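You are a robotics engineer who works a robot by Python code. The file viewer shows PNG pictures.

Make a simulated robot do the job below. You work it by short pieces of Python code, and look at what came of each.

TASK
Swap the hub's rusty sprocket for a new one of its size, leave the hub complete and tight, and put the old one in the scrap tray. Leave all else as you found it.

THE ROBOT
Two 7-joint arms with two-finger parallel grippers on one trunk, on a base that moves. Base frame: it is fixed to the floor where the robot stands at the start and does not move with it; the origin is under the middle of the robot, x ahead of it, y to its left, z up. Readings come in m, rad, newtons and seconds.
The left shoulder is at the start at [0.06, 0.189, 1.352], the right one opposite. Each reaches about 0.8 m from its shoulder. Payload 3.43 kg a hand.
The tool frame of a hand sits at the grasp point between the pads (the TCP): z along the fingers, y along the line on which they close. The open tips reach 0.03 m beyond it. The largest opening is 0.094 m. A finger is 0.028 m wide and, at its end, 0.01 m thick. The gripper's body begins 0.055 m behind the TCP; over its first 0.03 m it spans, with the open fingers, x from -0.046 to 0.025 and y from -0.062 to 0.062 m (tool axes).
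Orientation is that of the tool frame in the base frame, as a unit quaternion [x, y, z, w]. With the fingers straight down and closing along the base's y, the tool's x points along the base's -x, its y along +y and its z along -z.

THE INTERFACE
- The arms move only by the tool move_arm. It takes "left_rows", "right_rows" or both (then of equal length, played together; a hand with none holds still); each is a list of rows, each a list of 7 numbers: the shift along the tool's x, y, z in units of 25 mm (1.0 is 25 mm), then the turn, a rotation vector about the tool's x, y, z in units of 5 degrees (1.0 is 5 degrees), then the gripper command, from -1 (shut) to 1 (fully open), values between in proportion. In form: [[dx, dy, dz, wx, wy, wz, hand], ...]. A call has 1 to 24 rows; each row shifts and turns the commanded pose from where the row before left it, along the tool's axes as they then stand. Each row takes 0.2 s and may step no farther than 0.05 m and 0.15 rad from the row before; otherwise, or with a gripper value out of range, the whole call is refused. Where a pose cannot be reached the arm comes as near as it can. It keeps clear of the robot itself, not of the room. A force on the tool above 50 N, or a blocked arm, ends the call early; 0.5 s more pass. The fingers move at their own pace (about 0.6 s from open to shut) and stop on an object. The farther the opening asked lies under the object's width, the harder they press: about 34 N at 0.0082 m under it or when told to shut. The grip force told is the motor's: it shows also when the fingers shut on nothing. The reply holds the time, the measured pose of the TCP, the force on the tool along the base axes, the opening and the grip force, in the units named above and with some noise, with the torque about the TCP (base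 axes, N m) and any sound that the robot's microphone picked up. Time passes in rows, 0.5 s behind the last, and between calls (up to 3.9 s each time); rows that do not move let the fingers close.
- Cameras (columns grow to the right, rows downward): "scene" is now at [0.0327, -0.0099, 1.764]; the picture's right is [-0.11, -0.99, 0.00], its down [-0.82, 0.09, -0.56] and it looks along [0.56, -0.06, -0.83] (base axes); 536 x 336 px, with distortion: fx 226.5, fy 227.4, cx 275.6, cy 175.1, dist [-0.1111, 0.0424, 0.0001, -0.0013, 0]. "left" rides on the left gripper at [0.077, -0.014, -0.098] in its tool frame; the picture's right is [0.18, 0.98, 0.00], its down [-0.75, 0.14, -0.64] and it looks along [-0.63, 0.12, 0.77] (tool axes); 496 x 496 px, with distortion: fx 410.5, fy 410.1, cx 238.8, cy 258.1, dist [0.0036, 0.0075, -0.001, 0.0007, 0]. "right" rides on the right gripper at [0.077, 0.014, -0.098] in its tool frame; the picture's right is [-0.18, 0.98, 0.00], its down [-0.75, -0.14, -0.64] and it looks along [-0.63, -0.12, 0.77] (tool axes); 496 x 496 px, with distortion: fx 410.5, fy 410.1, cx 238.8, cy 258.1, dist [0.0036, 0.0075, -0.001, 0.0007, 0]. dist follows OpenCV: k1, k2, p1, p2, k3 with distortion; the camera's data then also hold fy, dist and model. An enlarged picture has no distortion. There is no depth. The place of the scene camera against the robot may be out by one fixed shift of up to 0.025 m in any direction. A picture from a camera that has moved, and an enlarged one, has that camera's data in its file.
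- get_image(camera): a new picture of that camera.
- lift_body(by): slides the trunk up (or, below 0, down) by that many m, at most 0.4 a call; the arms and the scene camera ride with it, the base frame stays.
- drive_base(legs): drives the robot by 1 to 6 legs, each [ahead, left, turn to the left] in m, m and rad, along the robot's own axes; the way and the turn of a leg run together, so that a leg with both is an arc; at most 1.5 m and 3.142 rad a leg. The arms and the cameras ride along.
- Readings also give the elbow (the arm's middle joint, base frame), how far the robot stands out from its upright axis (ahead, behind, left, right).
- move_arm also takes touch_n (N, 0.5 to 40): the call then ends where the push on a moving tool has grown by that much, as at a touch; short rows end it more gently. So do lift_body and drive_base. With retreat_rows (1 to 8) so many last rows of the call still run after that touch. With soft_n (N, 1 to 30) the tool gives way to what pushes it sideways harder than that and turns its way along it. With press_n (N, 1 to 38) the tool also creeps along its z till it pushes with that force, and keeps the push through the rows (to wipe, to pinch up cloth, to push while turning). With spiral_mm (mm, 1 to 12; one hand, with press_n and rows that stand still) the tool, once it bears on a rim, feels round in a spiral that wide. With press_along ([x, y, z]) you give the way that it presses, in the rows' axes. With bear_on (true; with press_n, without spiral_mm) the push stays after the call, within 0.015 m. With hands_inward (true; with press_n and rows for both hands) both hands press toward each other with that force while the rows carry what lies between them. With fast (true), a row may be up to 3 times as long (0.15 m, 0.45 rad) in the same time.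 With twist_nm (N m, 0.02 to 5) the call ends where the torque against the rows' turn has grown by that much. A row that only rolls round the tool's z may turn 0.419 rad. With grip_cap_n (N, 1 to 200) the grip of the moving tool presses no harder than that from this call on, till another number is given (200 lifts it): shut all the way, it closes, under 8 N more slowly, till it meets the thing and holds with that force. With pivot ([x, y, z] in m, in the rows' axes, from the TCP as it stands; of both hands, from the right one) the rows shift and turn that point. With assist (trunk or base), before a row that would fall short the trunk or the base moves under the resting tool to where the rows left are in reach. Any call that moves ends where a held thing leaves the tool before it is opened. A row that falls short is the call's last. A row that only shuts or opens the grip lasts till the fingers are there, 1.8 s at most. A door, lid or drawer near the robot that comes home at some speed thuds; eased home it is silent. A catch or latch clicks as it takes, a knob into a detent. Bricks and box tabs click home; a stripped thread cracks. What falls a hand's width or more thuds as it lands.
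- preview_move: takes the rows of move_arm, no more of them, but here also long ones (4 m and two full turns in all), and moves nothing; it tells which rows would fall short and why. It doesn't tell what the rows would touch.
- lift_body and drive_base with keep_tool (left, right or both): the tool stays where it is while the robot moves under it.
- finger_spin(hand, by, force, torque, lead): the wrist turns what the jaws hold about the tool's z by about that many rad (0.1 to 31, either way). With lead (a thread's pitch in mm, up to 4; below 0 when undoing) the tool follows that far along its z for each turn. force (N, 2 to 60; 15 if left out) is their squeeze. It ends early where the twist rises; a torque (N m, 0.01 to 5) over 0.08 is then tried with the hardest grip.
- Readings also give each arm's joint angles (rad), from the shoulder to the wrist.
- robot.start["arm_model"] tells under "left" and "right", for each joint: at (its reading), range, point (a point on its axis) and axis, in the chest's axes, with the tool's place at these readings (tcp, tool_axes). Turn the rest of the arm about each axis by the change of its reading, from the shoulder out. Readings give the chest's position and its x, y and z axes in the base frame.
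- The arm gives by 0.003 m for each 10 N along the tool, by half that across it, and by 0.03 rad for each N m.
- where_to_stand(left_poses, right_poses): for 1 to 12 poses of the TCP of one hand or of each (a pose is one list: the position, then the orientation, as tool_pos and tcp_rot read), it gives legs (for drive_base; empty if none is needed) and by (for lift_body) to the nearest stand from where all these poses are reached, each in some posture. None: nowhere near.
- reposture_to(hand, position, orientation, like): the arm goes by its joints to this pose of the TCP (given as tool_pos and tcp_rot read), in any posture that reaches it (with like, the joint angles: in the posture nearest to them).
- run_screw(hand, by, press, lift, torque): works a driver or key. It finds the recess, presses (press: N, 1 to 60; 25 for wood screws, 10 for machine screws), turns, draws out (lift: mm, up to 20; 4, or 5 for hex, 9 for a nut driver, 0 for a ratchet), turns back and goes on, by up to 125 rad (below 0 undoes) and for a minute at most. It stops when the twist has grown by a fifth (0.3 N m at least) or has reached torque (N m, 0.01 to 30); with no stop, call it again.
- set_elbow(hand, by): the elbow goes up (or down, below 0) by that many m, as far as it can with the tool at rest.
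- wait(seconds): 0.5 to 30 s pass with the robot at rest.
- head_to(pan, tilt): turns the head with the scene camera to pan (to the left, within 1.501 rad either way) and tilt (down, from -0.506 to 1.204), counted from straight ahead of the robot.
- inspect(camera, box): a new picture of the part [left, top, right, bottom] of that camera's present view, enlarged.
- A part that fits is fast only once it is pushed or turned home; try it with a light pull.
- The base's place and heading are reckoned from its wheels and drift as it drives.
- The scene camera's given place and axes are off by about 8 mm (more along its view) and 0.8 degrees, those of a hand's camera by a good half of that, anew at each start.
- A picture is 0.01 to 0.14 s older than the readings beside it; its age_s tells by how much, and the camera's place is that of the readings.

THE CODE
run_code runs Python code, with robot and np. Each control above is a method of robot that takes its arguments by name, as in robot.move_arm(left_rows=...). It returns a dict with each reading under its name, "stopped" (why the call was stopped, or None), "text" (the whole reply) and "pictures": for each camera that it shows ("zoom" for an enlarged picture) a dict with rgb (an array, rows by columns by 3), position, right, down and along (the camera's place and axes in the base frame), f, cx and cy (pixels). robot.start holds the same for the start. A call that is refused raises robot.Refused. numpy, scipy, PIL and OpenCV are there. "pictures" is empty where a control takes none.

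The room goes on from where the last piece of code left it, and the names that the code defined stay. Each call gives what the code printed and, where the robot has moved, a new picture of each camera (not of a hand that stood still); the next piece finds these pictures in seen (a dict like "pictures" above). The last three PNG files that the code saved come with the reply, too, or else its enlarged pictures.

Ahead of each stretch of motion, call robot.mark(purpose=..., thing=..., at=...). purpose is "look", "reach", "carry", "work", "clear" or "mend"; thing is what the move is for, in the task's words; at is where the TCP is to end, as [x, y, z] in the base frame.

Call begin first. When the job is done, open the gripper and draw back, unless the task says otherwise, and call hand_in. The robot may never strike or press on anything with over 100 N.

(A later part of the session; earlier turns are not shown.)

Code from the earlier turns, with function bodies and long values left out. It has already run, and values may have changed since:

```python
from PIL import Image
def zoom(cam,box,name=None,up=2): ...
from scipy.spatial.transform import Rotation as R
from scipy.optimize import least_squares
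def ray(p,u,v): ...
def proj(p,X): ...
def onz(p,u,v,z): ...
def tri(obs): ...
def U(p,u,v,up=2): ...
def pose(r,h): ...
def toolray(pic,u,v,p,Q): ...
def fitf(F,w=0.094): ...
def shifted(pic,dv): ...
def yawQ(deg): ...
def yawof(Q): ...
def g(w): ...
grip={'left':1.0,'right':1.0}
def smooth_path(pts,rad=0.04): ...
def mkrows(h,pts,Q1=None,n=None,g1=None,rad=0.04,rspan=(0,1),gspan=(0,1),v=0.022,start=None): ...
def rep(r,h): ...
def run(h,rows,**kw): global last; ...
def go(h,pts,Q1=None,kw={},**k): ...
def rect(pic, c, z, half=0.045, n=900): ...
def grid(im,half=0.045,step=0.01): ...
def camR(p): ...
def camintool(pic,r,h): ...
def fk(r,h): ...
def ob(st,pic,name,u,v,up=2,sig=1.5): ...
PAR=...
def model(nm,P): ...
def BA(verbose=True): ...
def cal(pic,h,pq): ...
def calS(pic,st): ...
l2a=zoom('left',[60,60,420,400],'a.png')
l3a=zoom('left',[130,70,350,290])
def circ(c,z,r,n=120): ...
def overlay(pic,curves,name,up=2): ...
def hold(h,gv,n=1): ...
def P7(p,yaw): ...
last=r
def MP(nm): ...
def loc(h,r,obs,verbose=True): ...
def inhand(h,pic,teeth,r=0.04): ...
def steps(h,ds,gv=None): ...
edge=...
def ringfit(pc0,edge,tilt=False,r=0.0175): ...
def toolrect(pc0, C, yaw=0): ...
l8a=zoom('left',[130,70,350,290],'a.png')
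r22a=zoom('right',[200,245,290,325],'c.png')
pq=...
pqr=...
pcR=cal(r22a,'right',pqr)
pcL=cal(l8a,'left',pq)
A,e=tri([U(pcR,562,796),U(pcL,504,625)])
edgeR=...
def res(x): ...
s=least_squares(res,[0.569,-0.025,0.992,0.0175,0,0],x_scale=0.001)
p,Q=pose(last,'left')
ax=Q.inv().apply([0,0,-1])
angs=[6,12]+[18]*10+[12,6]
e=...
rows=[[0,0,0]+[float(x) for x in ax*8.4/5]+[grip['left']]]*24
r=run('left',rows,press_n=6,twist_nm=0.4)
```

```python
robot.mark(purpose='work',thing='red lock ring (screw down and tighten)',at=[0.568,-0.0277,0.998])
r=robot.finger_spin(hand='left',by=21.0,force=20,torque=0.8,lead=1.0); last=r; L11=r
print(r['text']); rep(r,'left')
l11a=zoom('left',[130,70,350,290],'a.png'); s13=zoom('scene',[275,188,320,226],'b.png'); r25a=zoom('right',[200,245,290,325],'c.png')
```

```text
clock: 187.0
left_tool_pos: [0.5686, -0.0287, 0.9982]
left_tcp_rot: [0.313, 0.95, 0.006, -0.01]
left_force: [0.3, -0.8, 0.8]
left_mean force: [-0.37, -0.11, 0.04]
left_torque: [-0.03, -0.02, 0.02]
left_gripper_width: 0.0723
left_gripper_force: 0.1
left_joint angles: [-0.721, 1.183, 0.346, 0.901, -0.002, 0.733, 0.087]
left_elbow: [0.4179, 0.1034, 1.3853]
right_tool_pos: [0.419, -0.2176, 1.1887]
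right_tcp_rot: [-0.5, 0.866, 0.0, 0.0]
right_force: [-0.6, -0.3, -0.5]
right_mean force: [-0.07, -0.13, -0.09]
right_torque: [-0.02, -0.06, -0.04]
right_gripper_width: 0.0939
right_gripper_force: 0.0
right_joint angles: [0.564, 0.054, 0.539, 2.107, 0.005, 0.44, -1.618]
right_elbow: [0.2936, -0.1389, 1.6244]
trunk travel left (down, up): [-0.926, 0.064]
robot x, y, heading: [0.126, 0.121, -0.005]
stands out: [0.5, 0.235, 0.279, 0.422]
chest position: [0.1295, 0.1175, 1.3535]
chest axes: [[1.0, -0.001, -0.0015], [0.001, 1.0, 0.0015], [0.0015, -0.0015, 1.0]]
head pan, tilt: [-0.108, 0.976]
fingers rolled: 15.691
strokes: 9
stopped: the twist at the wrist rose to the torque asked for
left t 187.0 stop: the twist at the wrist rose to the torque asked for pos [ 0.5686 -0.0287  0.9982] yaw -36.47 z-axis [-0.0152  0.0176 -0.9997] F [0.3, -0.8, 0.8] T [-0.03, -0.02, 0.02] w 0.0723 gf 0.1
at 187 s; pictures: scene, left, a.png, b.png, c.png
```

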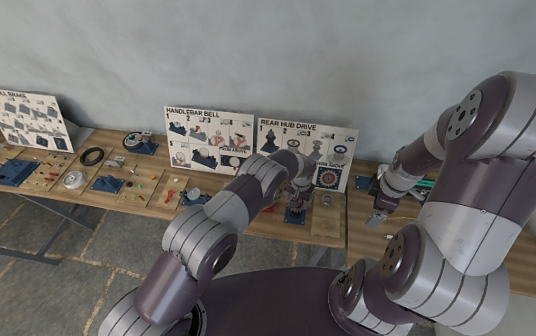

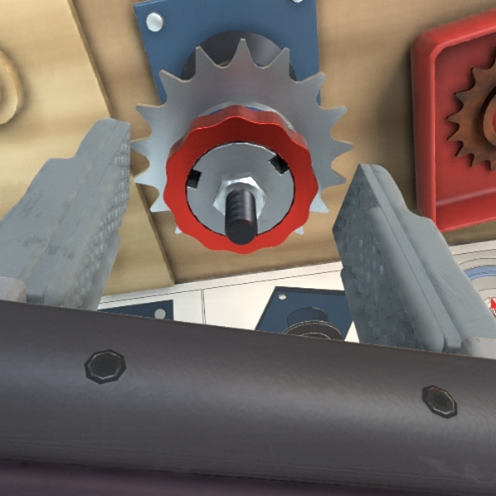

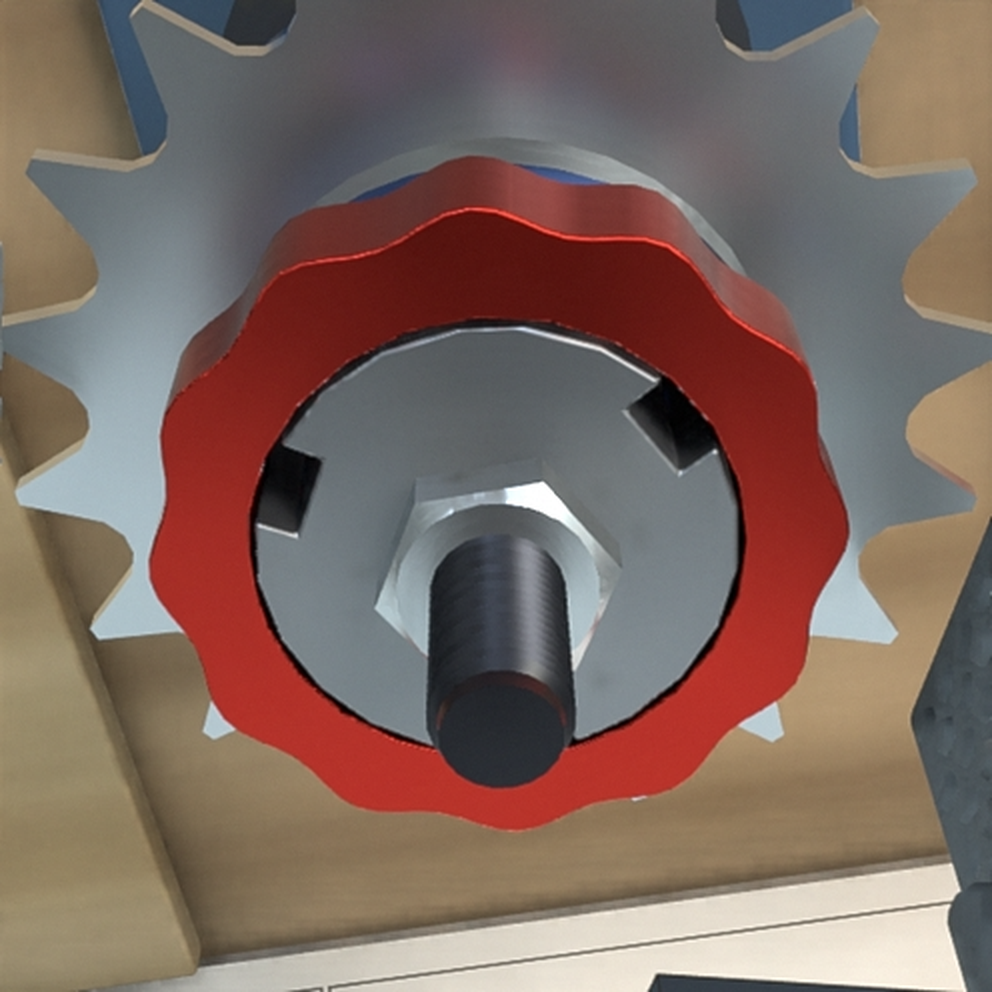

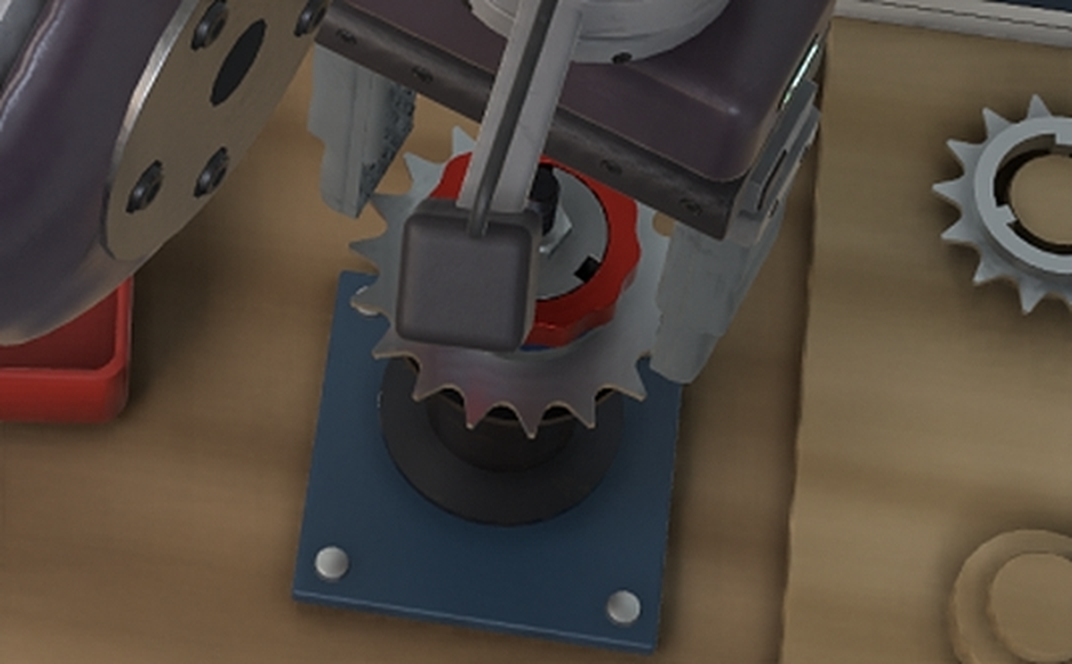

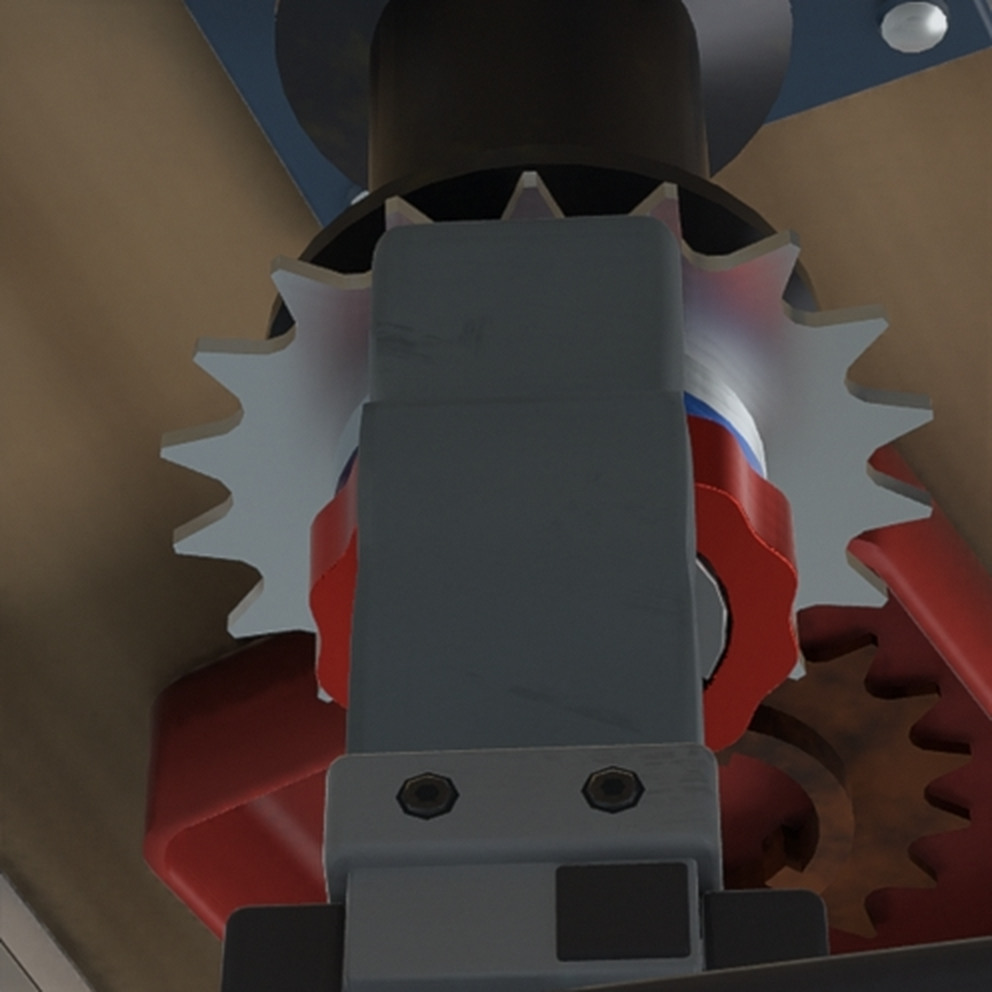

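```python
pq=loc('left',L11,[(l11a,'axle',501,737),(l11a,'g1a',298,538),(l11a,'g1b',323,457),(l11a,'g2a',624,411),(l11a,'g2b',681,473),(l11a,'n1',417,478),(l11a,'n2',542,460)])
c=[PAR['hx'],PAR['hy']]
a=rect(calS(l2a,'L2'),c,0.9782,0.03,700); b=rect(cal(l11a,'left',pq),c,0.9782,0.03,700)
Image.fromarray(np.hstack([grid(a,0.03,0.005),grid(b,0.03,0.005)])).save('a.png')
Image.fromarray(np.hstack([l3a['rgb'],l11a['rgb']])).resize((1488,744),Image.LANCZOS).save('b.png')
```

```text
model-frame minus reading [ 0.0022  0.0027 -0.0004] [-0.0227 -0.0265  0.1234] rms px 2.05076680311482 tool in model frame [ 0.5708 -0.026   0.9978]
at 187 s; pictures: a.png, b.png
```

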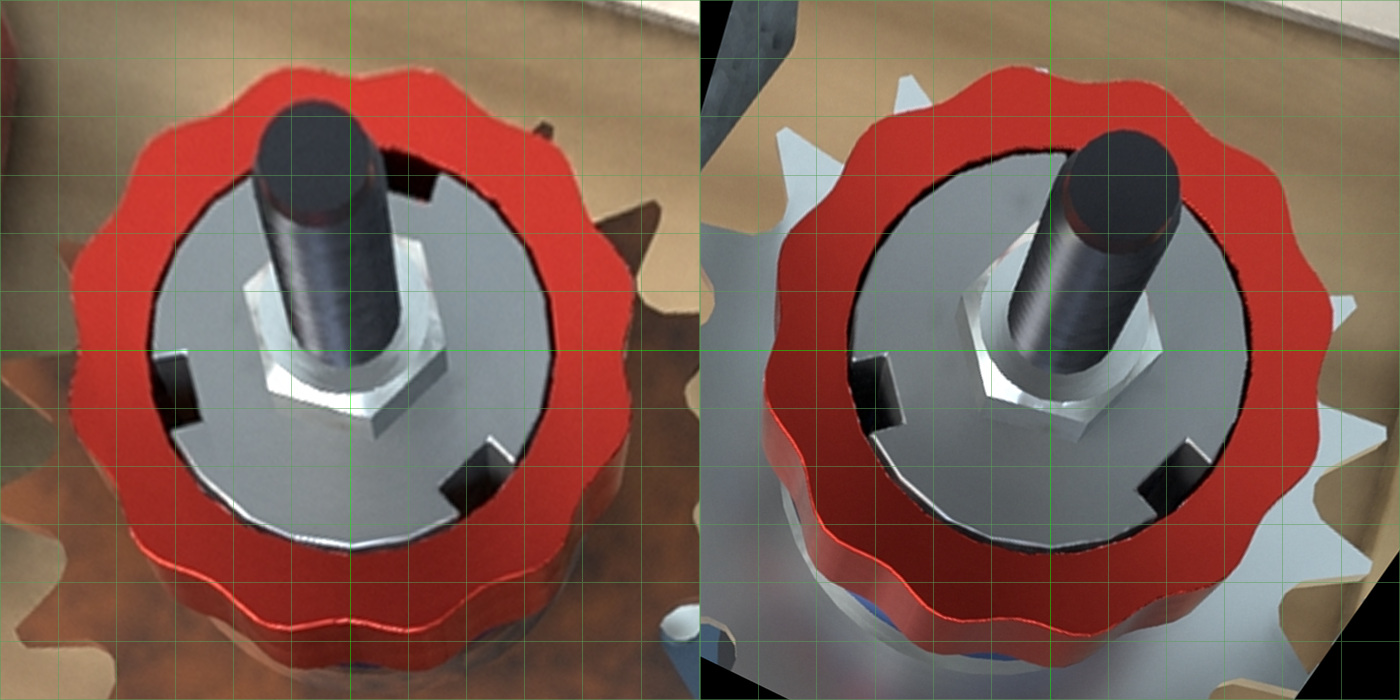

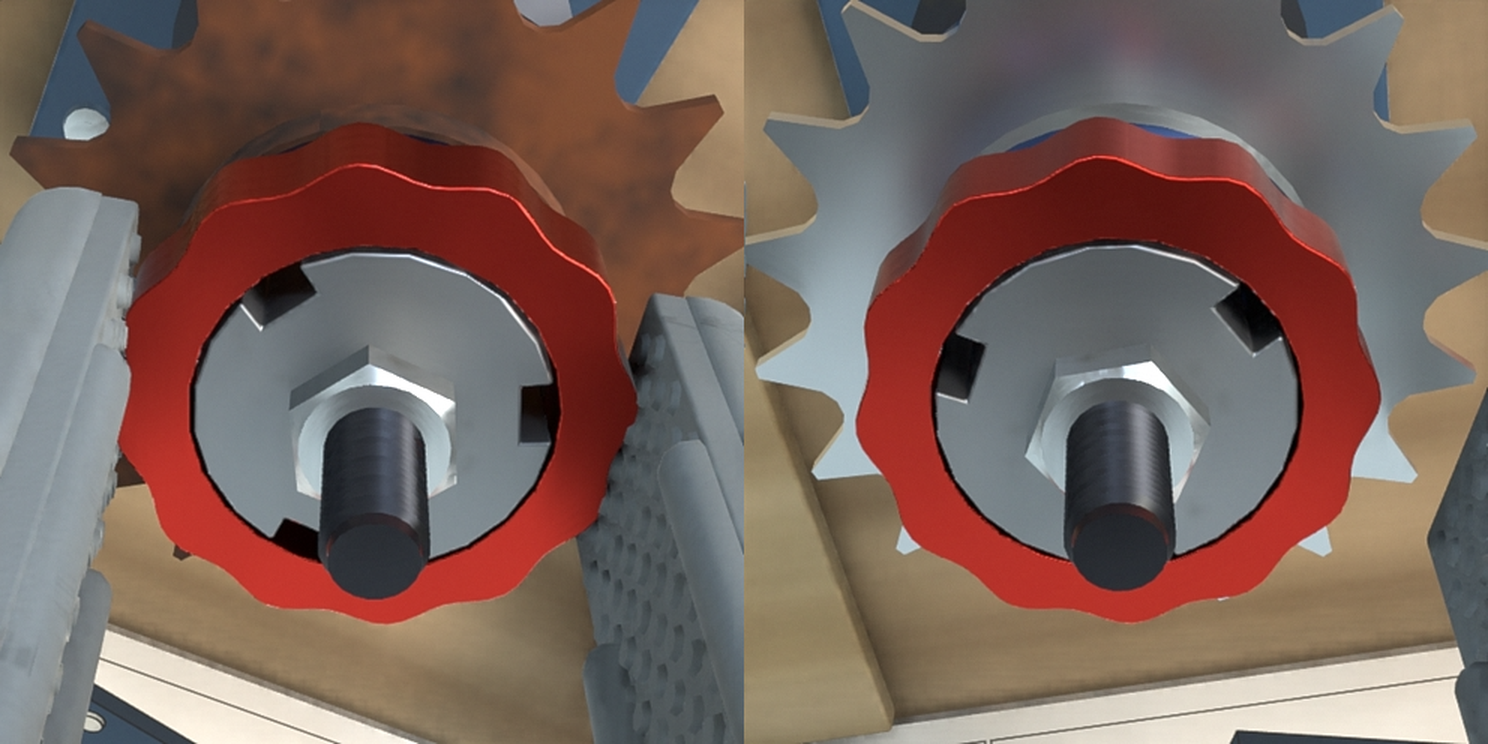

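```python
grip['left']=g(0.0723)
p,Q=pose(last,'left'); LP=np.array([0.50,0.22,1.15])
robot.mark(purpose='clear',thing='red lock ring',at=list(LP))
r=go('left',[[p[0],p[1],1.09],LP],g1=1.0,n=14,rad=0.05)
rep(r,'right')
zoom('scene',[235,180,350,245],'a.png'); zoom('right',[200,245,290,325],'b.png'); z=zoom('right',[80,50,330,340],'c.png')
```

```text
left t 190.3 stop: None pos [0.4972 0.2213 1.1505] yaw -36.26 z-axis [-0.014   0.0151 -0.9998] F [0.2, -1.3, -0.3] T [-0.01, 0.02, -0.02] w 0.0915 gf 0.0
right t 190.3 stop: None pos [ 0.4189 -0.2172  1.1889] yaw 60.00 z-axis [ 0.  0. -1.] F [0.5, 0.1, -0.3] T [0.02, -0.02, -0.04] w 0.0939 gf 0.0
at 190 s; pictures: scene, left, a.png, b.png, c.png
```

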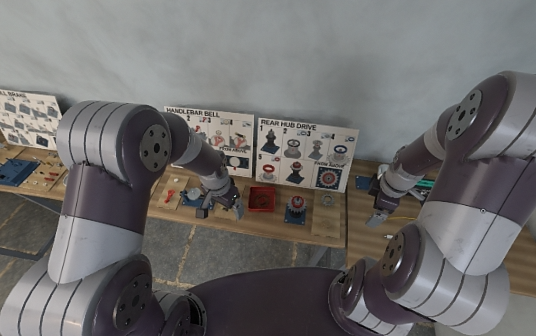

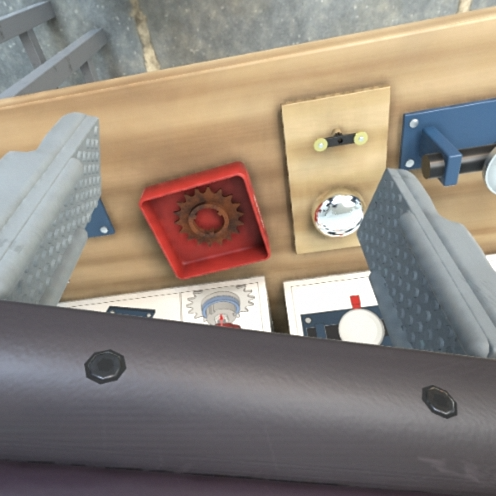

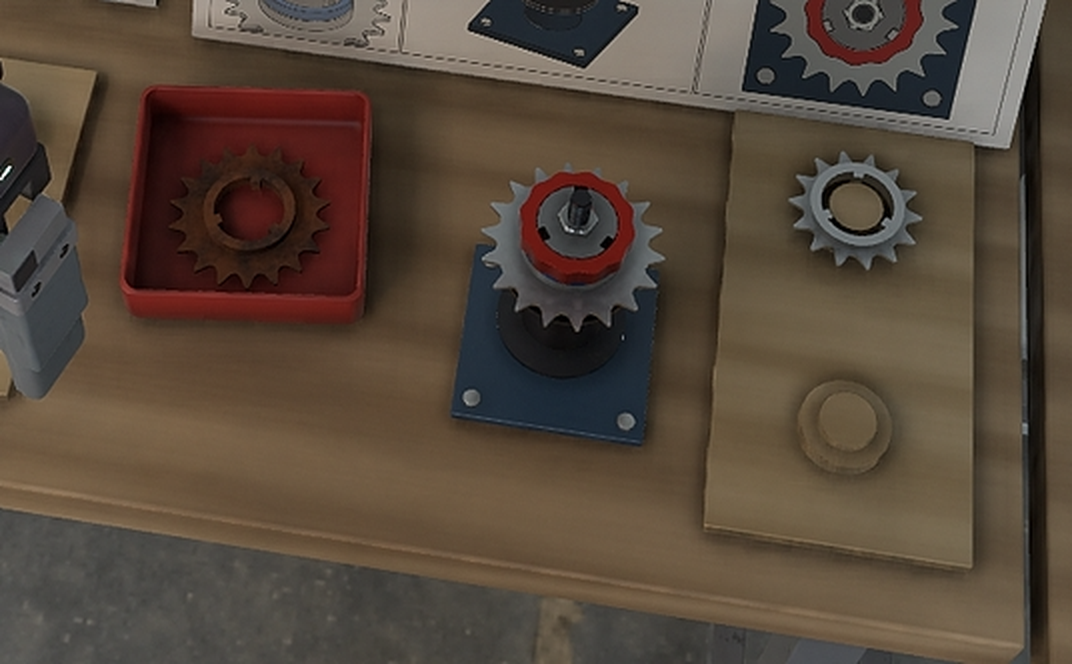

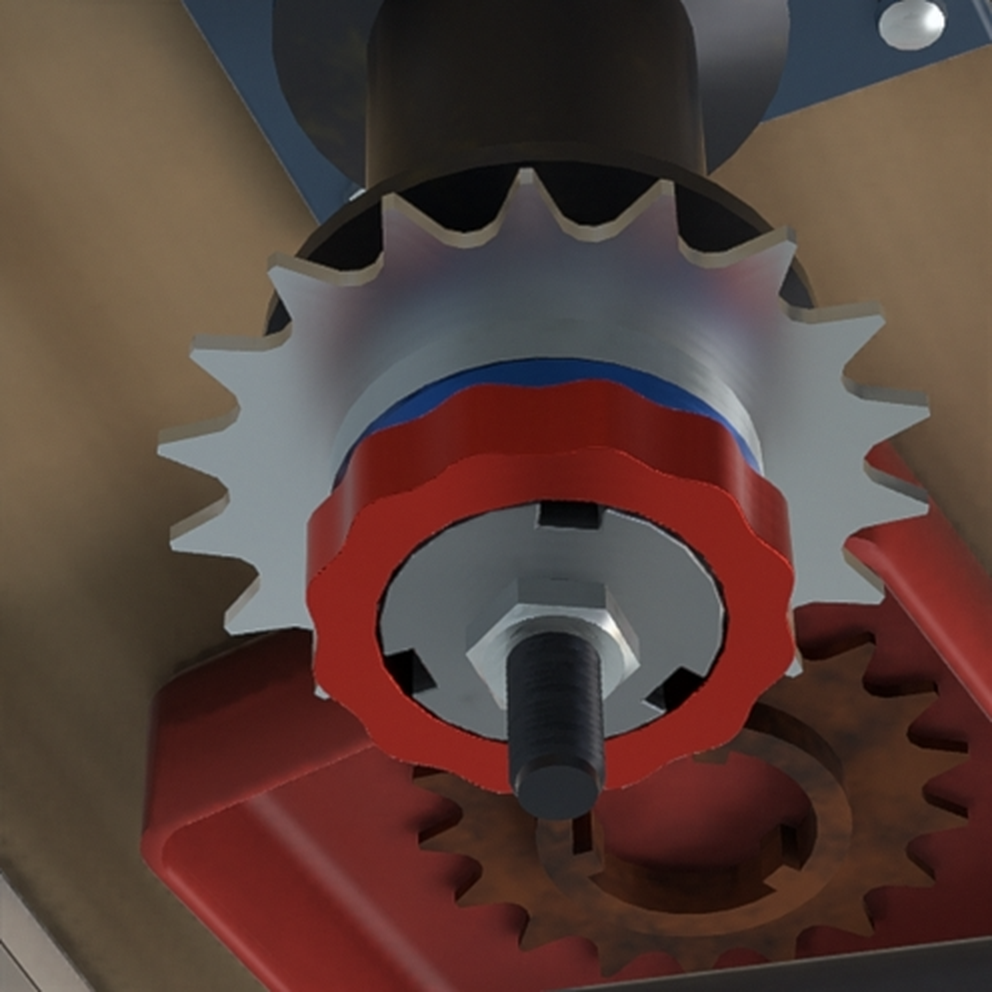

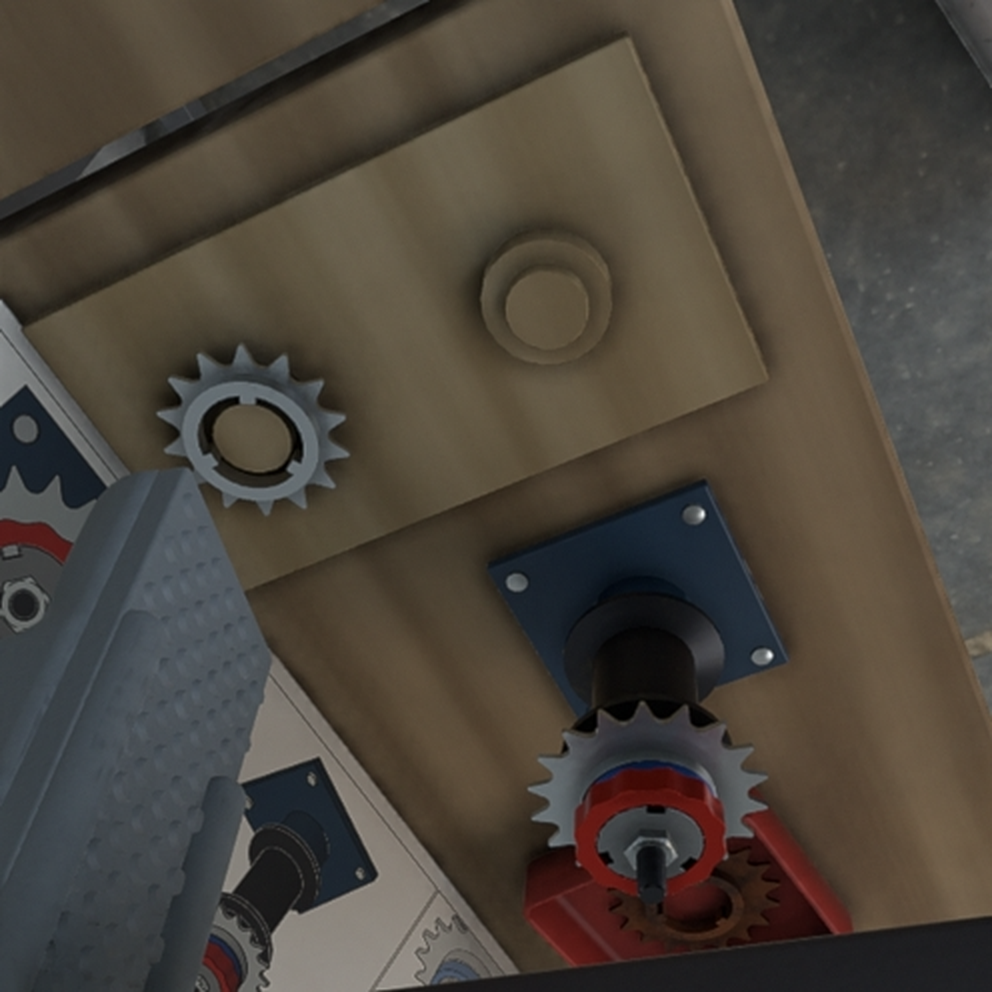

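Request:
hand_in()

```text
Handed in.
```

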